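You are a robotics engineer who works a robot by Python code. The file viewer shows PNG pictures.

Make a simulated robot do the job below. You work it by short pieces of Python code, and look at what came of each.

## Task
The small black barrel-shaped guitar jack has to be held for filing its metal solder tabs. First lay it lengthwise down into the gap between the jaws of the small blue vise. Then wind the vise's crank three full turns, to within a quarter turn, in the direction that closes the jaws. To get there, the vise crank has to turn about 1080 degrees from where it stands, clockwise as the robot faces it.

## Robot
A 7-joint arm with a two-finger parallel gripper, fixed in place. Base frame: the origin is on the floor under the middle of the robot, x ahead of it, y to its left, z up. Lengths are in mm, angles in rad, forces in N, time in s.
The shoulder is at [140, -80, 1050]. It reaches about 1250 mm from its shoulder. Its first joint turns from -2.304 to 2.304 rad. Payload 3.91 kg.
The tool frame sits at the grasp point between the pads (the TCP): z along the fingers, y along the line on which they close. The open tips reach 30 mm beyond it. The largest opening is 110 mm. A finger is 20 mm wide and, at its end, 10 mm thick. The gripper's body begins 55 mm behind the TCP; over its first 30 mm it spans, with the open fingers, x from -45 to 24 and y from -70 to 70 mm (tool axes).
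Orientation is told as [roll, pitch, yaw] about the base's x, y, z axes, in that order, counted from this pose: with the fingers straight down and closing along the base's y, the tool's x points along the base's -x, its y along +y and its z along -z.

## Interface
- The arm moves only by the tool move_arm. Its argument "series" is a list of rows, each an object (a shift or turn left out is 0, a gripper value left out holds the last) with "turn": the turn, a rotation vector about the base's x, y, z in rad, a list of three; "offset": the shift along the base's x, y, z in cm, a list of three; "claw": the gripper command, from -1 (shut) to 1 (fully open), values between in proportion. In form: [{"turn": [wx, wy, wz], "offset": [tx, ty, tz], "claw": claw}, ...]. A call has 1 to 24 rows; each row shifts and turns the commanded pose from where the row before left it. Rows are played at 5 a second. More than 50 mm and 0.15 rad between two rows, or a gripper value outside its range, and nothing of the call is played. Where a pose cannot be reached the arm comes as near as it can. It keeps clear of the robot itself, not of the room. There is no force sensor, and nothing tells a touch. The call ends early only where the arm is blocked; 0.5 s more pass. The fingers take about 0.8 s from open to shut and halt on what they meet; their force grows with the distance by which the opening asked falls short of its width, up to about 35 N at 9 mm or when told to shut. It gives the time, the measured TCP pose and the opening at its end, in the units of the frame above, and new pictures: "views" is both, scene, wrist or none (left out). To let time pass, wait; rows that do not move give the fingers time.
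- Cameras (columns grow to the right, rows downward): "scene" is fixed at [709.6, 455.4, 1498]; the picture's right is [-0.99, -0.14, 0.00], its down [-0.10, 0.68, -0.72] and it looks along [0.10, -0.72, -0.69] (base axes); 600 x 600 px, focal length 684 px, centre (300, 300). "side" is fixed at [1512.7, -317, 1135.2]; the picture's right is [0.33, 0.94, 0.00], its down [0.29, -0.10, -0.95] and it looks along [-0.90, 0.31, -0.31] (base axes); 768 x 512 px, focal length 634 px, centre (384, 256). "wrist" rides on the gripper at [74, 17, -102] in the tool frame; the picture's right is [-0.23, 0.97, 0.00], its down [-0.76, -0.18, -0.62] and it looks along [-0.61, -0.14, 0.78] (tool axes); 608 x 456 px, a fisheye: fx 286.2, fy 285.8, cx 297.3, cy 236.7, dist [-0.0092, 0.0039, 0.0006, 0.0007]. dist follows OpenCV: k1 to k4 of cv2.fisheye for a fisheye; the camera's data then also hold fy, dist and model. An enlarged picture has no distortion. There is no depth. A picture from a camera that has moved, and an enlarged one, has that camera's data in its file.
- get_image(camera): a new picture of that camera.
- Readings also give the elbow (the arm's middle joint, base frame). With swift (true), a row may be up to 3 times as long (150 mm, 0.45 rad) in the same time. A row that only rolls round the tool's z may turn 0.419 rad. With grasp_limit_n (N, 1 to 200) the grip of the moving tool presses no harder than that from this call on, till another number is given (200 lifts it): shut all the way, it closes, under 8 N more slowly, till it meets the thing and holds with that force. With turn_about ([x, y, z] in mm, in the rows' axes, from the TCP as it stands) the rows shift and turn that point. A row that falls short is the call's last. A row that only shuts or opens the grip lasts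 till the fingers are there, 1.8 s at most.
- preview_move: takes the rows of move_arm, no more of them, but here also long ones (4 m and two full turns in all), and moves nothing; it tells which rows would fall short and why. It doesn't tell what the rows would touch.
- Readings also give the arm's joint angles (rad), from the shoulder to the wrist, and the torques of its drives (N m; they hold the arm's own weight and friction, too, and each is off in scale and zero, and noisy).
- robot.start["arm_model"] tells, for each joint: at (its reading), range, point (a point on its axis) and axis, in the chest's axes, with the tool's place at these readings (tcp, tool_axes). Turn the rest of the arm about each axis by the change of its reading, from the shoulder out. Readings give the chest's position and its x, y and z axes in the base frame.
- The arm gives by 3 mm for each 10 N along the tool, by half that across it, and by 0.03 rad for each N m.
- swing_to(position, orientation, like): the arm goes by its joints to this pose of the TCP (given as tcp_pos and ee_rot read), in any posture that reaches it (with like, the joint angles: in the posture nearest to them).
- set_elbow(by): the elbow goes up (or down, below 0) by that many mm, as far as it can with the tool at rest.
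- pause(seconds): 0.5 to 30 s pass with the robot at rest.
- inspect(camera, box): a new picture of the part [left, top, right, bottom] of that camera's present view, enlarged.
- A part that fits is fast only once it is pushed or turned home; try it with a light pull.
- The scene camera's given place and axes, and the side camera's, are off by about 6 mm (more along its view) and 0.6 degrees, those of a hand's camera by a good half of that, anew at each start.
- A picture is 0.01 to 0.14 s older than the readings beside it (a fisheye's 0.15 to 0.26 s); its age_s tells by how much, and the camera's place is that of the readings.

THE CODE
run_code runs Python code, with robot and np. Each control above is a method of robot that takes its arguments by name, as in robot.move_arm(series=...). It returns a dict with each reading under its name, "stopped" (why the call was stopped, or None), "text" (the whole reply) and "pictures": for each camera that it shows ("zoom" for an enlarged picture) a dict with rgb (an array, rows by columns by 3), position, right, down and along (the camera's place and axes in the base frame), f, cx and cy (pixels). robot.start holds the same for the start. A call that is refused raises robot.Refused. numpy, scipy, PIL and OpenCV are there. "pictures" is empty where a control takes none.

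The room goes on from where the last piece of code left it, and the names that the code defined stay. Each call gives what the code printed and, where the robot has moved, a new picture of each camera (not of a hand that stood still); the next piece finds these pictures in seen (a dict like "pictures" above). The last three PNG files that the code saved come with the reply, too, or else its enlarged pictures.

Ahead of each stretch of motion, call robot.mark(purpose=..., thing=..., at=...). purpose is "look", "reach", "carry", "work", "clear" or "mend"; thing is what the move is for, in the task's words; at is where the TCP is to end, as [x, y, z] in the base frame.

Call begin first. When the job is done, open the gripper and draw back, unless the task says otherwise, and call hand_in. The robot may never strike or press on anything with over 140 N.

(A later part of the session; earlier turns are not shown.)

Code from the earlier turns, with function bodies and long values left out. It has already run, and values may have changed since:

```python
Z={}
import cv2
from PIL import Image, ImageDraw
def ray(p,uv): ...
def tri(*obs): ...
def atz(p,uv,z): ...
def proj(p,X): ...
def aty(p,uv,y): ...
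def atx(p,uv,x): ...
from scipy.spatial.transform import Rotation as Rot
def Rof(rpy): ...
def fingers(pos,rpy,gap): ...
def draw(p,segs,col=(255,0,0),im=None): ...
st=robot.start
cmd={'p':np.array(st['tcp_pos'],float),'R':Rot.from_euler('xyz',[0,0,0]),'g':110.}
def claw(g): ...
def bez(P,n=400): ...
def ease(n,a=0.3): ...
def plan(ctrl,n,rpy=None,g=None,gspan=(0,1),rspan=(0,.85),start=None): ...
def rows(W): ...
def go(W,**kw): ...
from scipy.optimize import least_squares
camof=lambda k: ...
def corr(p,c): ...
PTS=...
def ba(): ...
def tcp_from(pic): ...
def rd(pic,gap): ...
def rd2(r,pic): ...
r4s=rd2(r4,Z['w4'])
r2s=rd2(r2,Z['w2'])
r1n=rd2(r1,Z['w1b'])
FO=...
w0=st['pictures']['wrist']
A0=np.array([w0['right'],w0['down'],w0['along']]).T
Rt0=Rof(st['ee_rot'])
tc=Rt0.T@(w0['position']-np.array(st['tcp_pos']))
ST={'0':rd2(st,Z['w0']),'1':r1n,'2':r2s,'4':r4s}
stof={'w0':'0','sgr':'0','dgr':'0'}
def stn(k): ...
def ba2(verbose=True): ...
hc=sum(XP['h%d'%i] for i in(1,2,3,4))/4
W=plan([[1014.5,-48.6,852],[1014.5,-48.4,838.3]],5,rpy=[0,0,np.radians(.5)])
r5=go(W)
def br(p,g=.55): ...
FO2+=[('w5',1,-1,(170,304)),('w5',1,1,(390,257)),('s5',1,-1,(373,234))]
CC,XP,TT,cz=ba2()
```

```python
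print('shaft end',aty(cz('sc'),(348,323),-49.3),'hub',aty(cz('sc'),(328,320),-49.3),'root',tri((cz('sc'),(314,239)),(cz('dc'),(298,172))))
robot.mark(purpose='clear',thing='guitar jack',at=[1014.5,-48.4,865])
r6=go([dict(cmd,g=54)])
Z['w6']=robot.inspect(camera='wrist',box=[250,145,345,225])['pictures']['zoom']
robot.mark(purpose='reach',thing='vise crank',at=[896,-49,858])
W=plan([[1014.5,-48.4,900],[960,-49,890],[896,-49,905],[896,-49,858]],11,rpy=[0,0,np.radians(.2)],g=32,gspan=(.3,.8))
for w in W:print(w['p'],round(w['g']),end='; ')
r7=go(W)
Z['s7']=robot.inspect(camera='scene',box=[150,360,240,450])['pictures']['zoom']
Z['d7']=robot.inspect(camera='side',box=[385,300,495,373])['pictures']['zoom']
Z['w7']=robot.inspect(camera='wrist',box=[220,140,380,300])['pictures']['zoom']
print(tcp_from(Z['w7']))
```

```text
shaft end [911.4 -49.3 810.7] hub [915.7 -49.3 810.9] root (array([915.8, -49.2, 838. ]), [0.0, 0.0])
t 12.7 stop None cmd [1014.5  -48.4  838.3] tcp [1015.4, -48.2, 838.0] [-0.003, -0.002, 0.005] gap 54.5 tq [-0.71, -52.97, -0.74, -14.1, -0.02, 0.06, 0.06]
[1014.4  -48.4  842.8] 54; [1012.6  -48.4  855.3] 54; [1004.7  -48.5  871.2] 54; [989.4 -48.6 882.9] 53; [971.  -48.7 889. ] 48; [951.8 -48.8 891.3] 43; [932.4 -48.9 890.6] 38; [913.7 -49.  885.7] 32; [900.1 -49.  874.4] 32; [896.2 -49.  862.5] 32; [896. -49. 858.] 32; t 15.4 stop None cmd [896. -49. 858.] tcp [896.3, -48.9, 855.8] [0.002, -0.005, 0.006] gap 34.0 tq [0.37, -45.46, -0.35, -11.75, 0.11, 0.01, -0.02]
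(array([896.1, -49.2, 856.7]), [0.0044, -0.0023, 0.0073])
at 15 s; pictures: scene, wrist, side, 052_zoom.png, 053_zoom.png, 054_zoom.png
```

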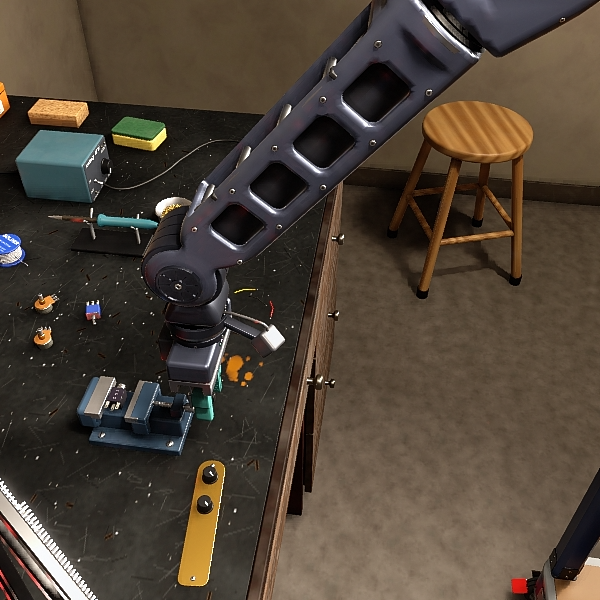

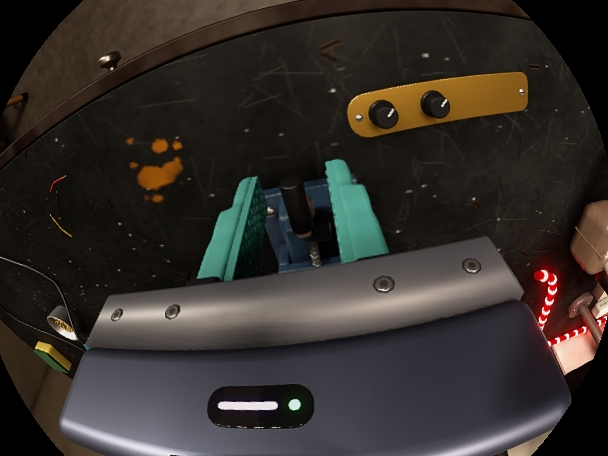

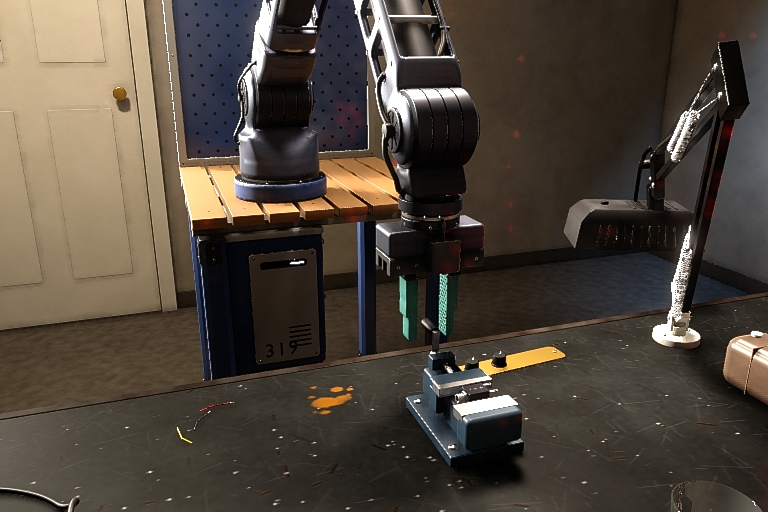

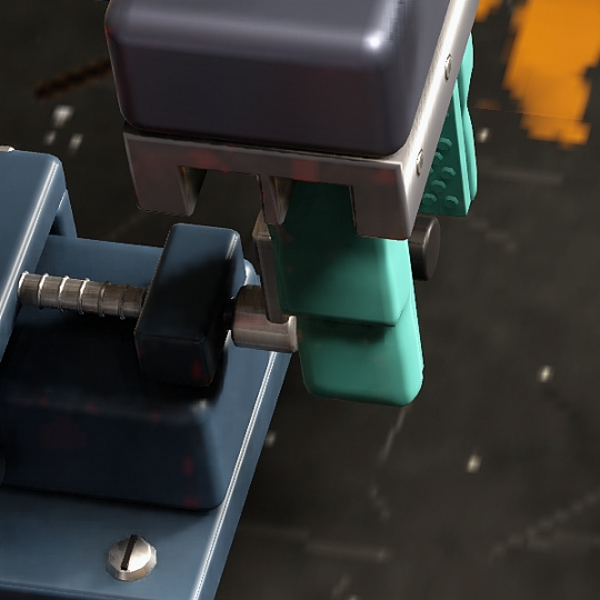

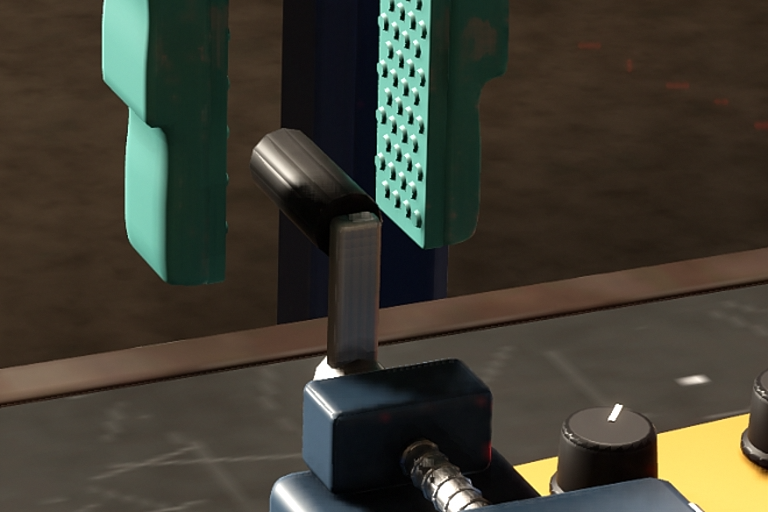

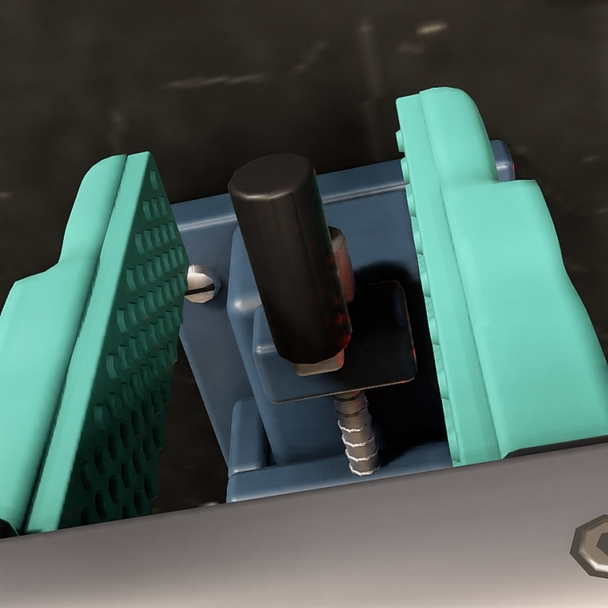

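```python
ST['7']=rd2(r7,Z['w7'])
PTS['hend']['w7']=(270,176)
FO2+=[('w7',1,-1,(149,151)),('w7',1,1,(397,98)),('d7',-1,-1,(225,281)),('d7',-1,1,(425,249)),('s7',1,-1,(467,215))]
CC,XP,TT,cz=ba2()
for n in XP:
    if n[0] in 'fm' or n in('hend','screw'):print(n,XP[n])
print('shaft end',aty(cz('sc'),(348,323),XP['screw'][1]),'root',tri((cz('sc'),(314,239)),(cz('dc'),(298,172))))
def circ(c,r,n=24): 
    P=[np.array(c)+[0,r*np.sin(t),r*np.cos(t)] for t in np.linspace(0,2*np.pi,n+1)];return list(zip(P[:-1],P[1:]))
yc=XP['screw'][1];zc=810.8;h=XP['hend']
segs=circ(h,6)+circ([916,h[1],h[2]],6)+circ([916,yc,zc],7)+circ([927,yc,zc],7)+circ([945.5,yc,zc],3.3)+circ([911.5,yc,zc],3.3)+circ([970,yc,zc],3.3)
draw(cz('sc'),segs).save('a.png');draw(cz('dc'),segs).save('b.png')
Z['s7j']=robot.inspect(camera='scene',box=[70,360,170,460])['pictures']['zoom'];Image.fromarray(Z['s7j']['rgb']).save('c.png')
```

```text
cost 46.75020467225086 289 [10.   1.  30.1] [('m-', 'w4', array([-0.8,  0.5])), ('m+', 'dg', array([ 0.1, -0.9])), (('finger', 1, -1), 'w0', array([0.9, 0. ]))]
[-2.3 -3.4 -4.6] [0.14, 0.23, -0.15]
[-1.5  1.1 -0.4] [0.52, 0.08, 0.03]
[2.7 2.5 0.2] [-0.28, 0.09, -0.24]
station 0 [ 548.9 -153.7 1098. ]
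station 1 [ 998.1 -257.4  841.1]
station 2 [ 991.8 -259.8  792.5]
station 4 [1015.6  -52.2  861.2]
station 5 [1014.7  -48.9  838.2]
station 7 [895.9 -49.  856.6]
f-- [1030.1  -79.1  815. ]
f-+ [1049.2  -79.1  814.5]
f+- [1030.1  -20.5  814.6]
f++ [1049.6  -19.8  815.3]
m- [997.2 -79.1 814.4]
m+ [996.2 -19.4 815.5]
hend [887.4 -49.3 838.5]
screw [945.6 -49.2 811.1]
shaft end [911.5 -49.2 810.7] root (array([915.9, -49.2, 837.9]), [0.0, 0.0])
at 15 s; pictures: a.png, b.png, c.png
```

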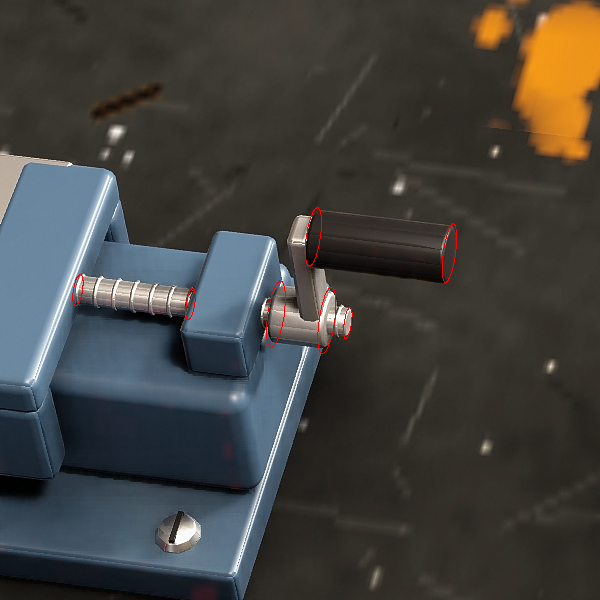

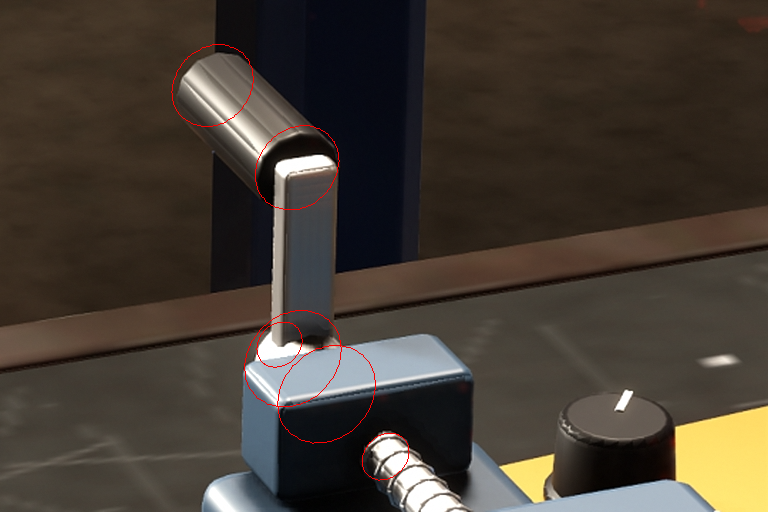

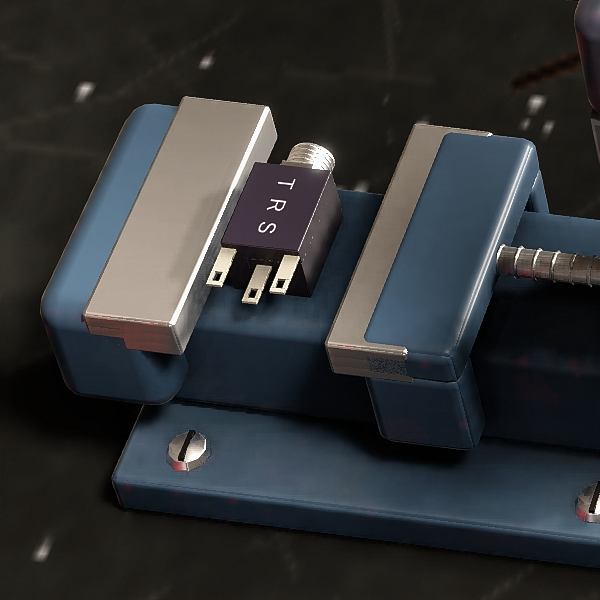

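```python
robot.mark(purpose='work',thing='vise crank',at=[896,-49.2,858])
r8=go([dict(cmd,g=0)],grasp_limit_n=16)
Z['w8']=robot.inspect(camera='wrist',box=[220,140,380,300])['pictures']['zoom']
RC=27.1;C0=np.array([896,-49.2,858-RC])
def crank(t0,t1,n,a=.12):
    return [dict(cmd,p=C0+[0,-RC*np.sin(t),RC*np.cos(t)]) for t in np.radians(t0+(t1-t0)*ease(n,a))]
if 8<r8['finger_gap']<14:
    r9=go(crank(0,180,12,.2))
    Z['s9']=robot.inspect(camera='scene',box=[70,345,240,470])['pictures']['zoom']
    Z['d9']=robot.inspect(camera='side',box=[385,320,535,440])['pictures']['zoom']
    Z['w9']=robot.inspect(camera='wrist',box=[220,140,380,300])['pictures']['zoom']
    br(Z['w8'],.7).save('a.png');br(Z['w9'],.7).save('b.png');br(Z['s9'],.9).save('c.png')
```

```text
t 17.2 stop None cmd [896. -49. 858.] tcp [895.6, -50.3, 856.5] [0.002, -0.004, 0.001] gap 11.9 tq [-2.66, -45.32, 1.22, -12.15, 0.24, 0.06, -0.04]
t 20.0 stop None cmd [896.  -49.2 803.8] tcp [895.5, -53.0, 799.7] [-0.004, -0.005, 0.0] gap 11.9 tq [-4.66, -50.66, 4.34, -12.16, 0.78, 0.44, -0.04]
at 20 s; pictures: scene, wrist, side, a.png, b.png, c.png
```

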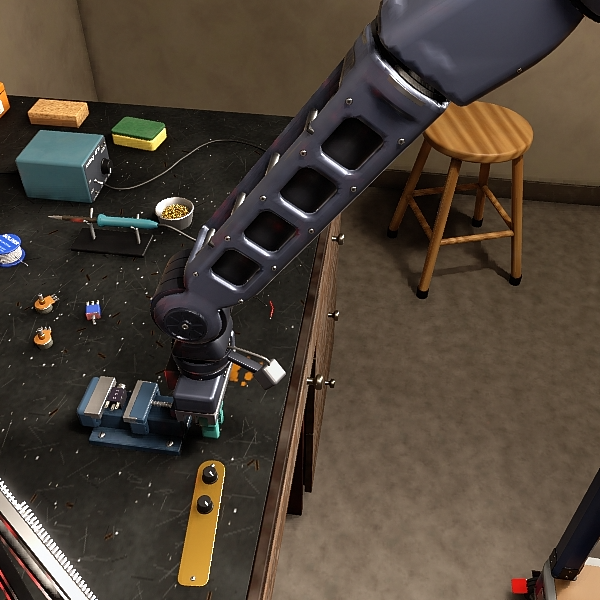

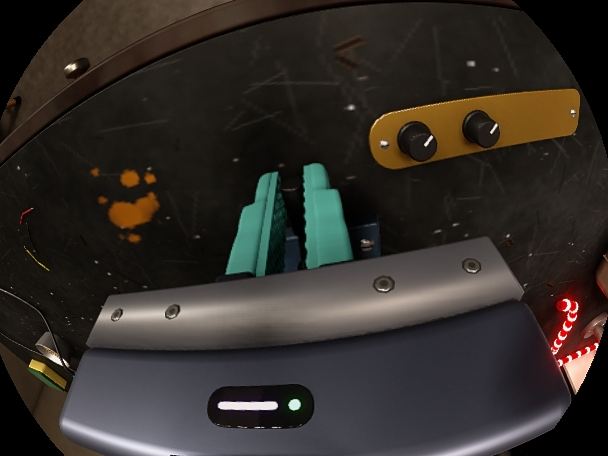

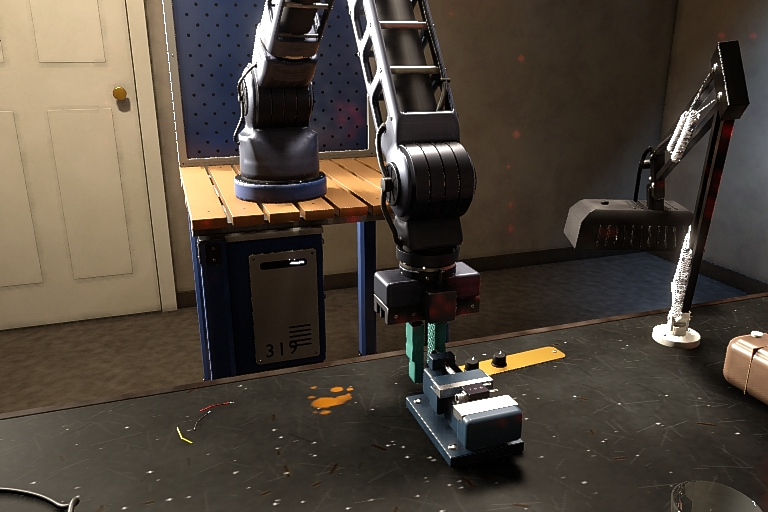

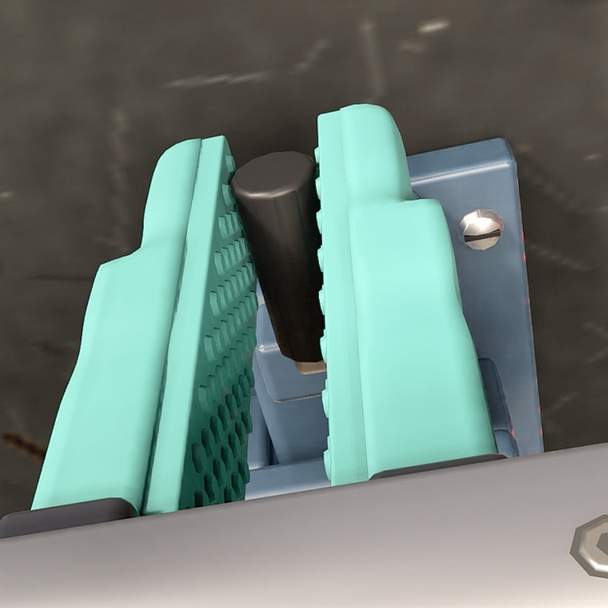

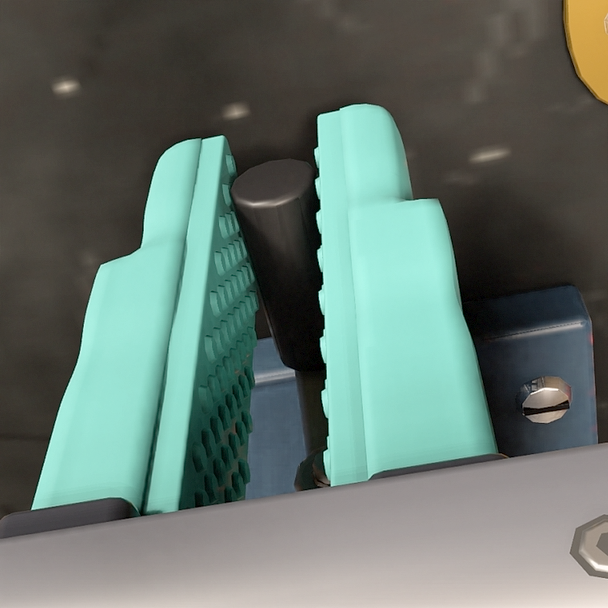

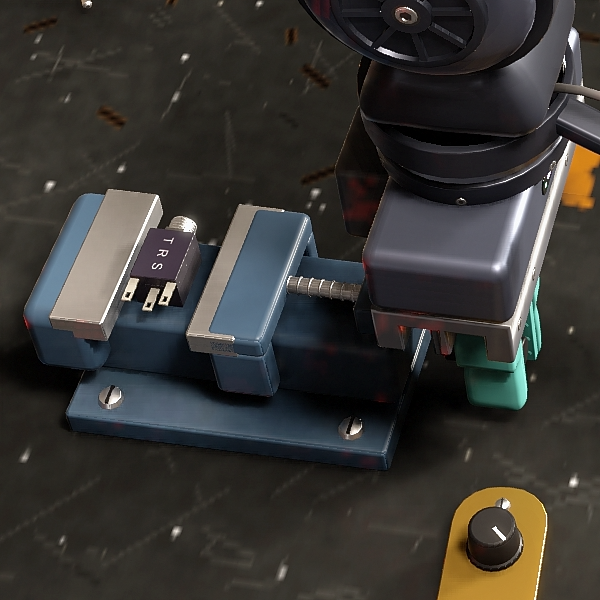

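```python
def cs(k): return corr(Z[k],CC[camof(k)])
def jaw(tag):
    Z['s'+tag]=robot.inspect(camera='scene',box=[70,360,170,460])['pictures']['zoom']
    return Z['s'+tag]
p=jaw('9j')
def edge(p):
    # moving jaw's top front edge, along a line across the gap near its -y end
    q=corr(p,CC[0]);xs=np.arange(990,1029,.05);g=cv2.GaussianBlur(p['rgb'].astype(np.float32),(0,0),.8)[:,:,0];out=[]
    for y in(-27,-25,-23):
        uv=np.array([proj(q,[x,y,815]) for x in xs],np.float32)
        v=cv2.remap(g,uv[None,:,0],uv[None,:,1],cv2.INTER_LINEAR)[0];d=np.gradient(v);out.append(xs[np.argmin(d)])
    return np.round(out,2).tolist()
print(edge(Z['sg']),edge(Z['s7j']),edge(p))
print(tcp_from(Z['w8']),tcp_from(Z['w9']))
for k,uv in(('w8',(272,175)),('w9',(273,183))):
    print(k,atx(cs(k),uv,887.4), atx(cs(k),uv,887.4)-tcp_from(Z[k])[0])
br(Z['d9'],.7).save('a.png');br(p,.9).save('b.png')
```

```text
[997.5, 997.55, 997.5] [997.5, 997.05, 997.1] [999.45, 999.5, 999.4]
(array([895.8, -48.6, 856.6]), [0.0045, 0.0001, 0.0035]) (array([897. , -51. , 801.2]), [-0.001, -0.003, 0.0005])
w8 [887.4 -48.5 838.4] [ -8.4   0.1 -18.2]
w9 [887.4 -50.4 787.6] [ -9.6   0.5 -13.6]
at 20 s; pictures: a.png, b.png
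```

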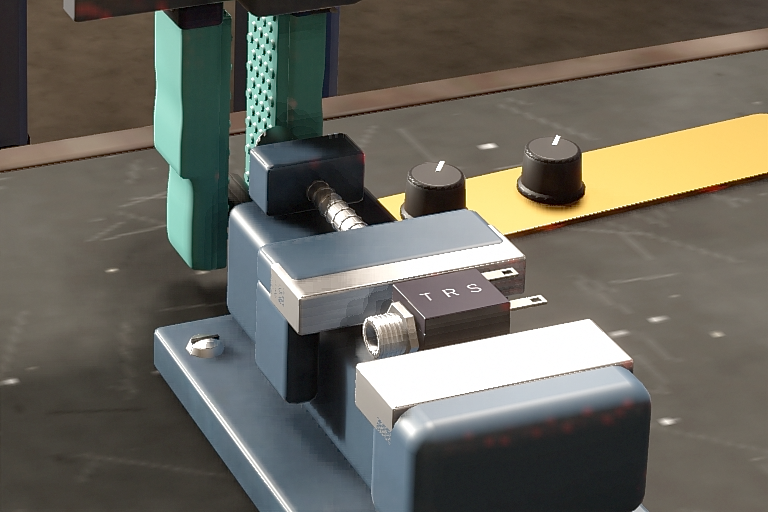

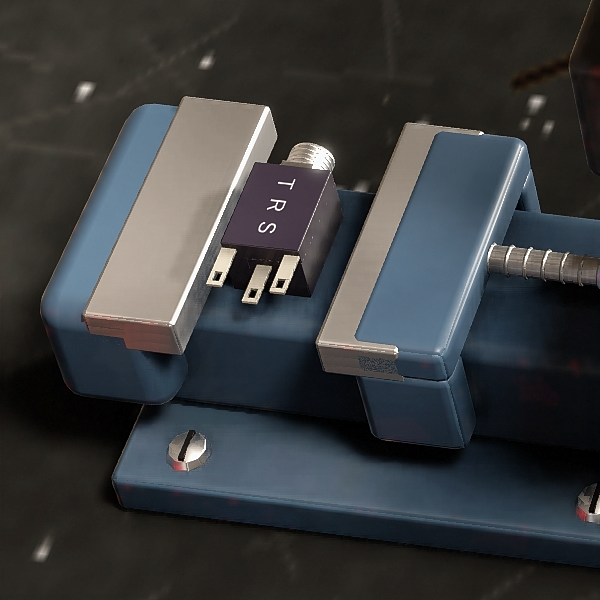

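```python
RC=27.6;C0=np.array([896,-49.2,829.8])
r10=go(crank(180,720,24,.08))
Z['w10']=robot.inspect(camera='wrist',box=[220,140,380,300])['pictures']['zoom']
Z['s10']=robot.inspect(camera='scene',box=[70,345,240,470])['pictures']['zoom']
p=jaw('10j');print(edge(p),tcp_from(Z['w10']))
br(Z['w10'],.7).save('a.png');br(Z['s10'],.9).save('b.png');br(p,.9).save('c.png')
```

```text
t 25.5 stop None cmd [896.  -49.2 857.4] tcp [897.1, -48.1, 859.7] [0.009, -0.003, 0.002] gap 11.6 tq [4.24, -41.73, -4.97, -9.5, -1.17, 0.47, -0.05]
[1005.55, 1005.45, 1005.45] (array([896.5, -46.5, 859.6]), [0.01, -0.0018, 0.0014])
at 25 s; pictures: scene, wrist, side, a.png, b.png, c.png
```

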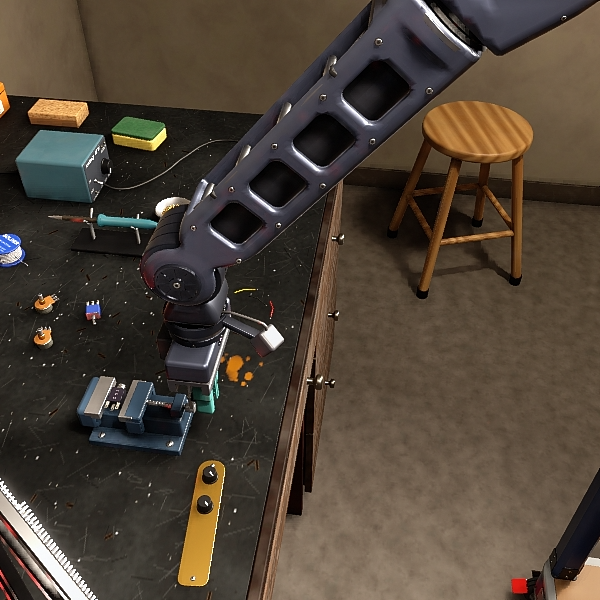

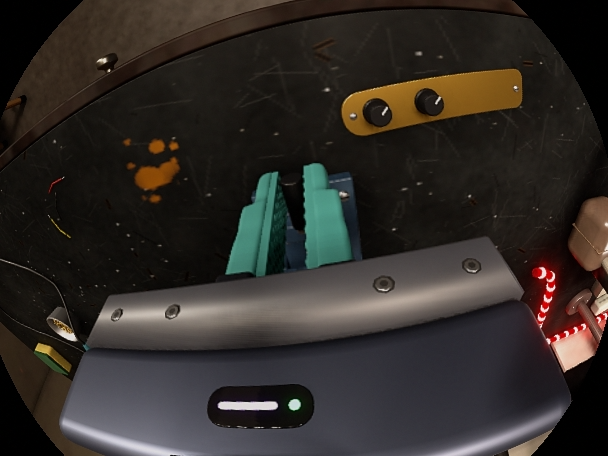

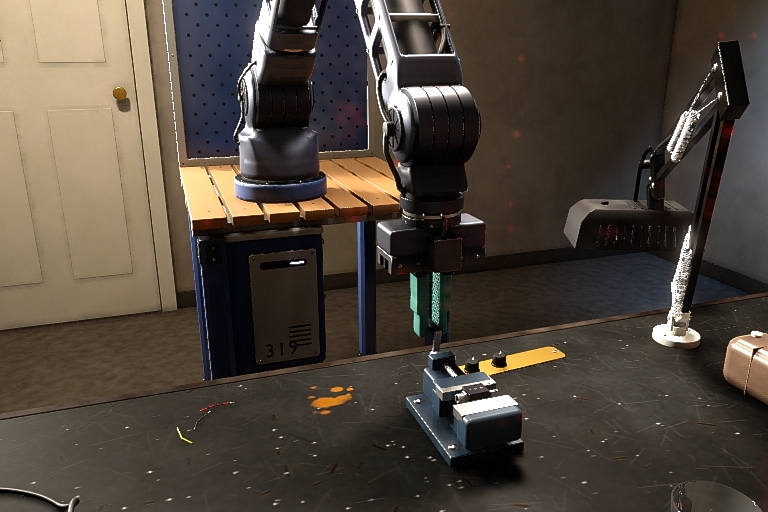

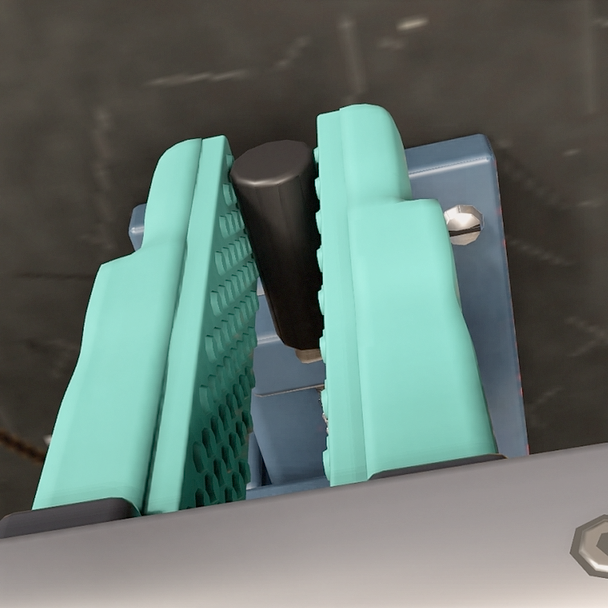

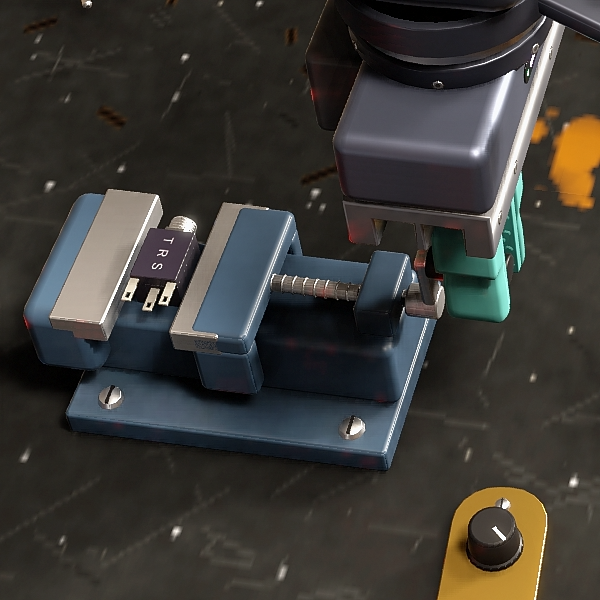

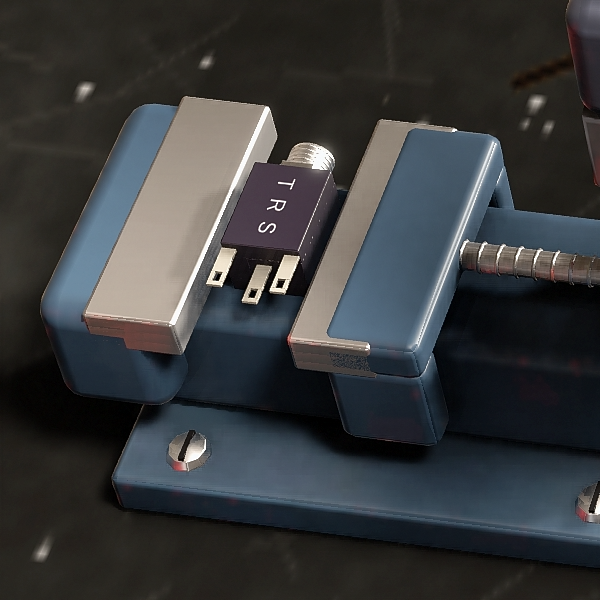

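```python
RC=27.4;C0=np.array([896,-49.2,829.9])
r11=go(crank(720,1084,18,.14))
Z['w11']=robot.inspect(camera='wrist',box=[220,140,380,300])['pictures']['zoom']
Z['d11']=robot.inspect(camera='side',box=[385,300,535,440])['pictures']['zoom']
p=jaw('11j');print(edge(p),tcp_from(Z['w11']))
br(Z['w11'],.7).save('a.png');br(Z['d11'],.8).save('b.png');br(p,.9).save('c.png')
```

```text
t 29.5 stop None cmd [896.  -51.1 857.2] tcp [896.7, -50.0, 857.9] [0.007, -0.001, 0.003] gap 11.6 tq [3.39, -42.56, -4.03, -12.34, -0.81, -0.56, 0.05]
[1009.6, 1009.55, 1009.55] (array([897.1, -48.2, 859. ]), [0.008, 0.0015, 0.0033])
at 29 s; pictures: scene, wrist, side, a.png, b.png, c.png
```

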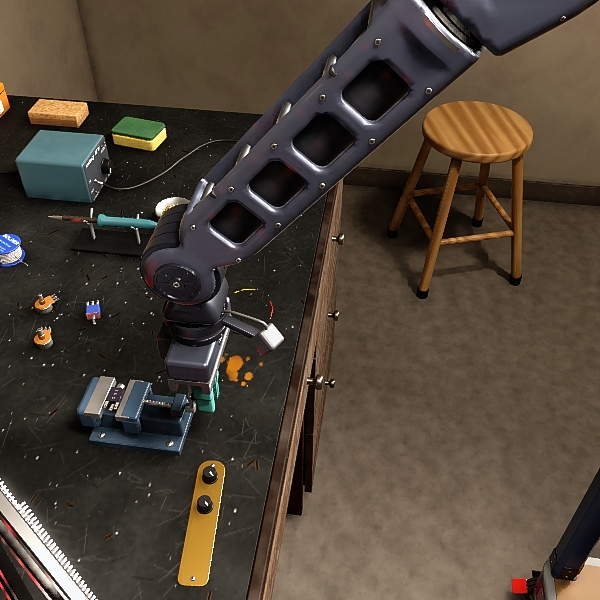

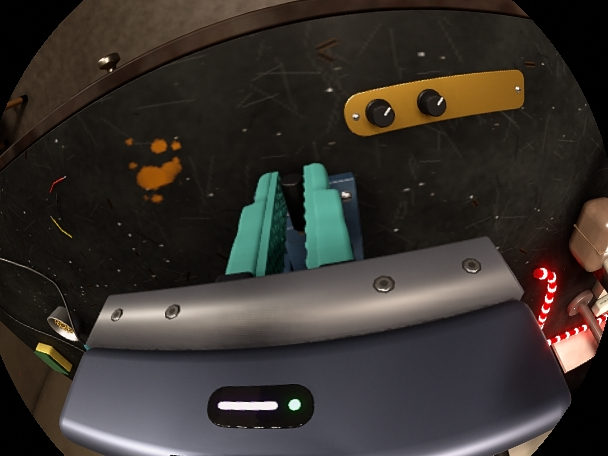

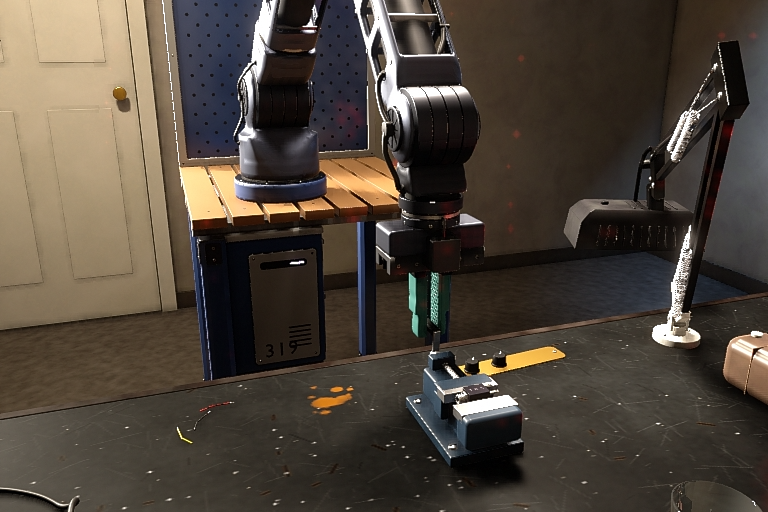

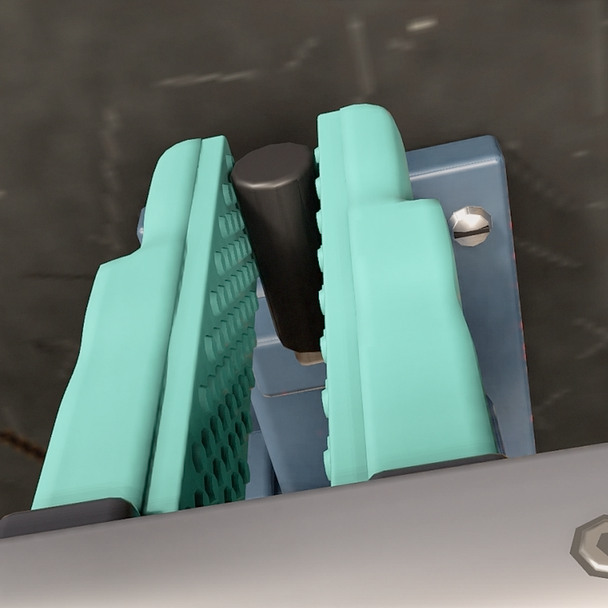

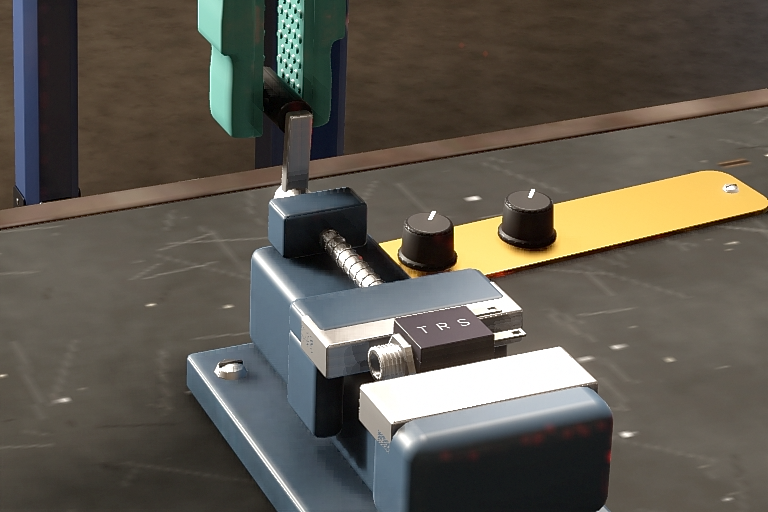

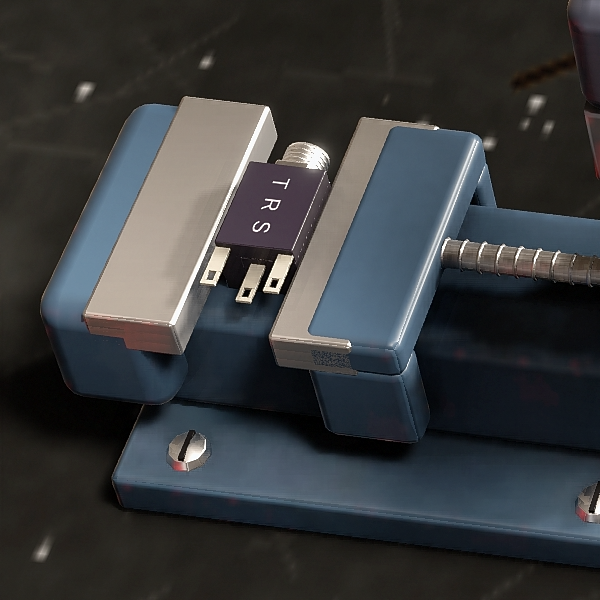

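```python
robot.mark(purpose='clear',thing='vise crank',at=[830,-60,990])
r12=go([dict(cmd,g=40)])
W=plan([[896,-51,915],[870,-55,960],[830,-60,990]],7,g=110,gspan=(.05,.9))
r13=go(W)
Z['s13']=robot.inspect(camera='scene',box=[60,330,230,500])['pictures']['zoom']
Z['d13']=robot.inspect(camera='side',box=[385,305,555,475])['pictures']['zoom']
p=jaw('13j');print(edge(p))
print('jack top corners',[atz(corr(p,CC[0]),uv,821) for uv in((249,162),(324,170),(216,241),(293,249))])
```

```text
t 30.2 stop None cmd [896.  -51.1 857.2] tcp [896.1, -50.7, 856.1] [-0.001, -0.002, 0.002] gap 39.7 tq [-0.95, -45.86, -0.55, -11.94, -0.07, 0.0, 0.06]
t 32.2 stop None cmd [830. -60. 990.] tcp [828.5, -61.4, 990.5] [-0.001, -0.006, 0.002] gap 109.8 tq [-0.36, -37.67, -0.43, -13.22, -0.11, 0.17, 0.07]
[1009.6, 1009.55, 1009.55]
jack top corners [array([1026.3,  -59.2,  821. ]), array([1009.8,  -59.5,  821. ]), array([1025.9,  -37.9,  821. ]), array([1009.3,  -38.3,  821. ])]
at 32 s; pictures: scene, wrist, side, 077_zoom.png, 078_zoom.png, 079_zoom.png
```

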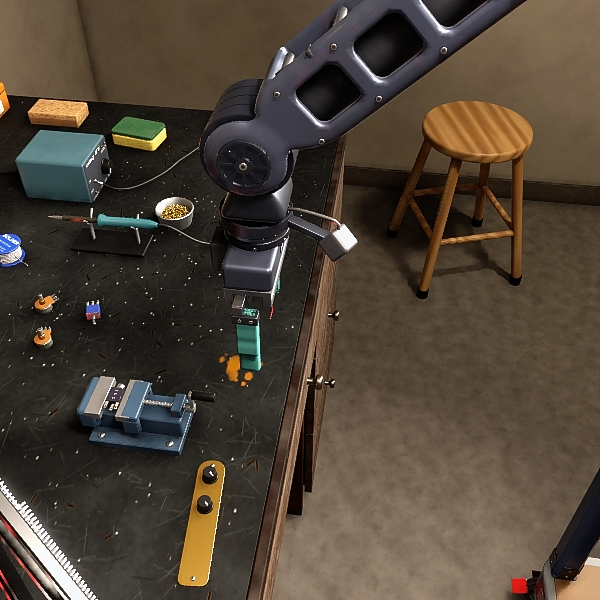

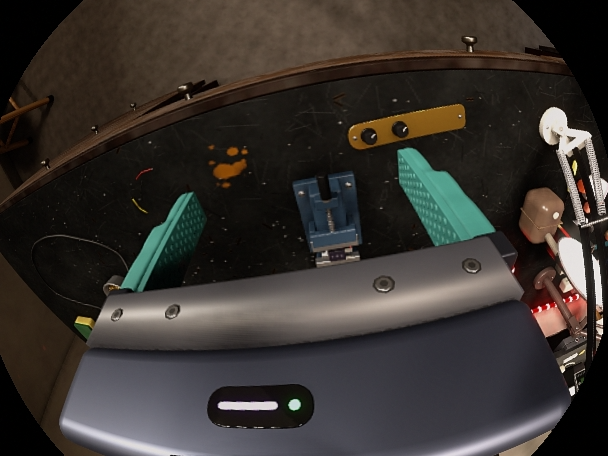

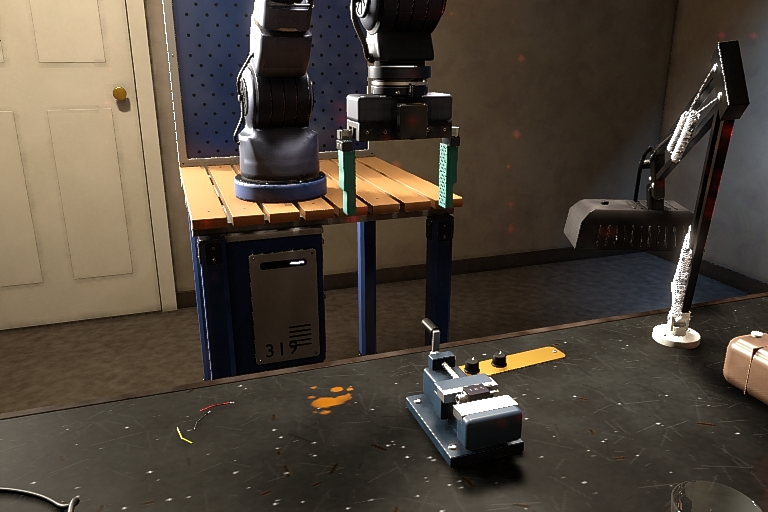

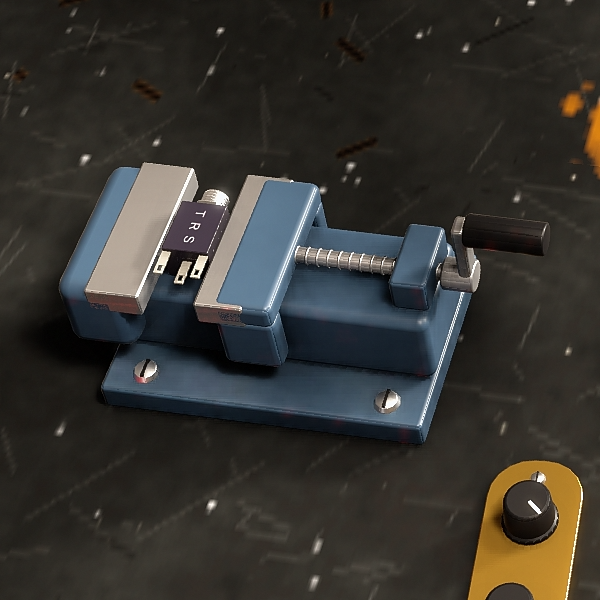

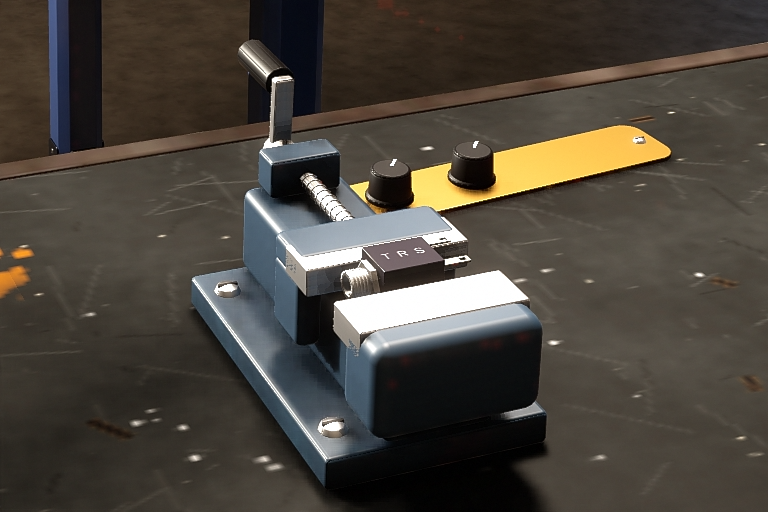

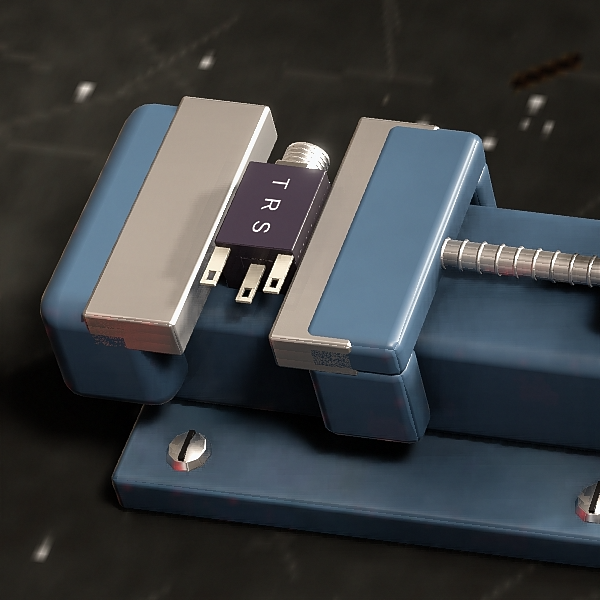

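Request:
hand_in()

```text
Handed in.
```

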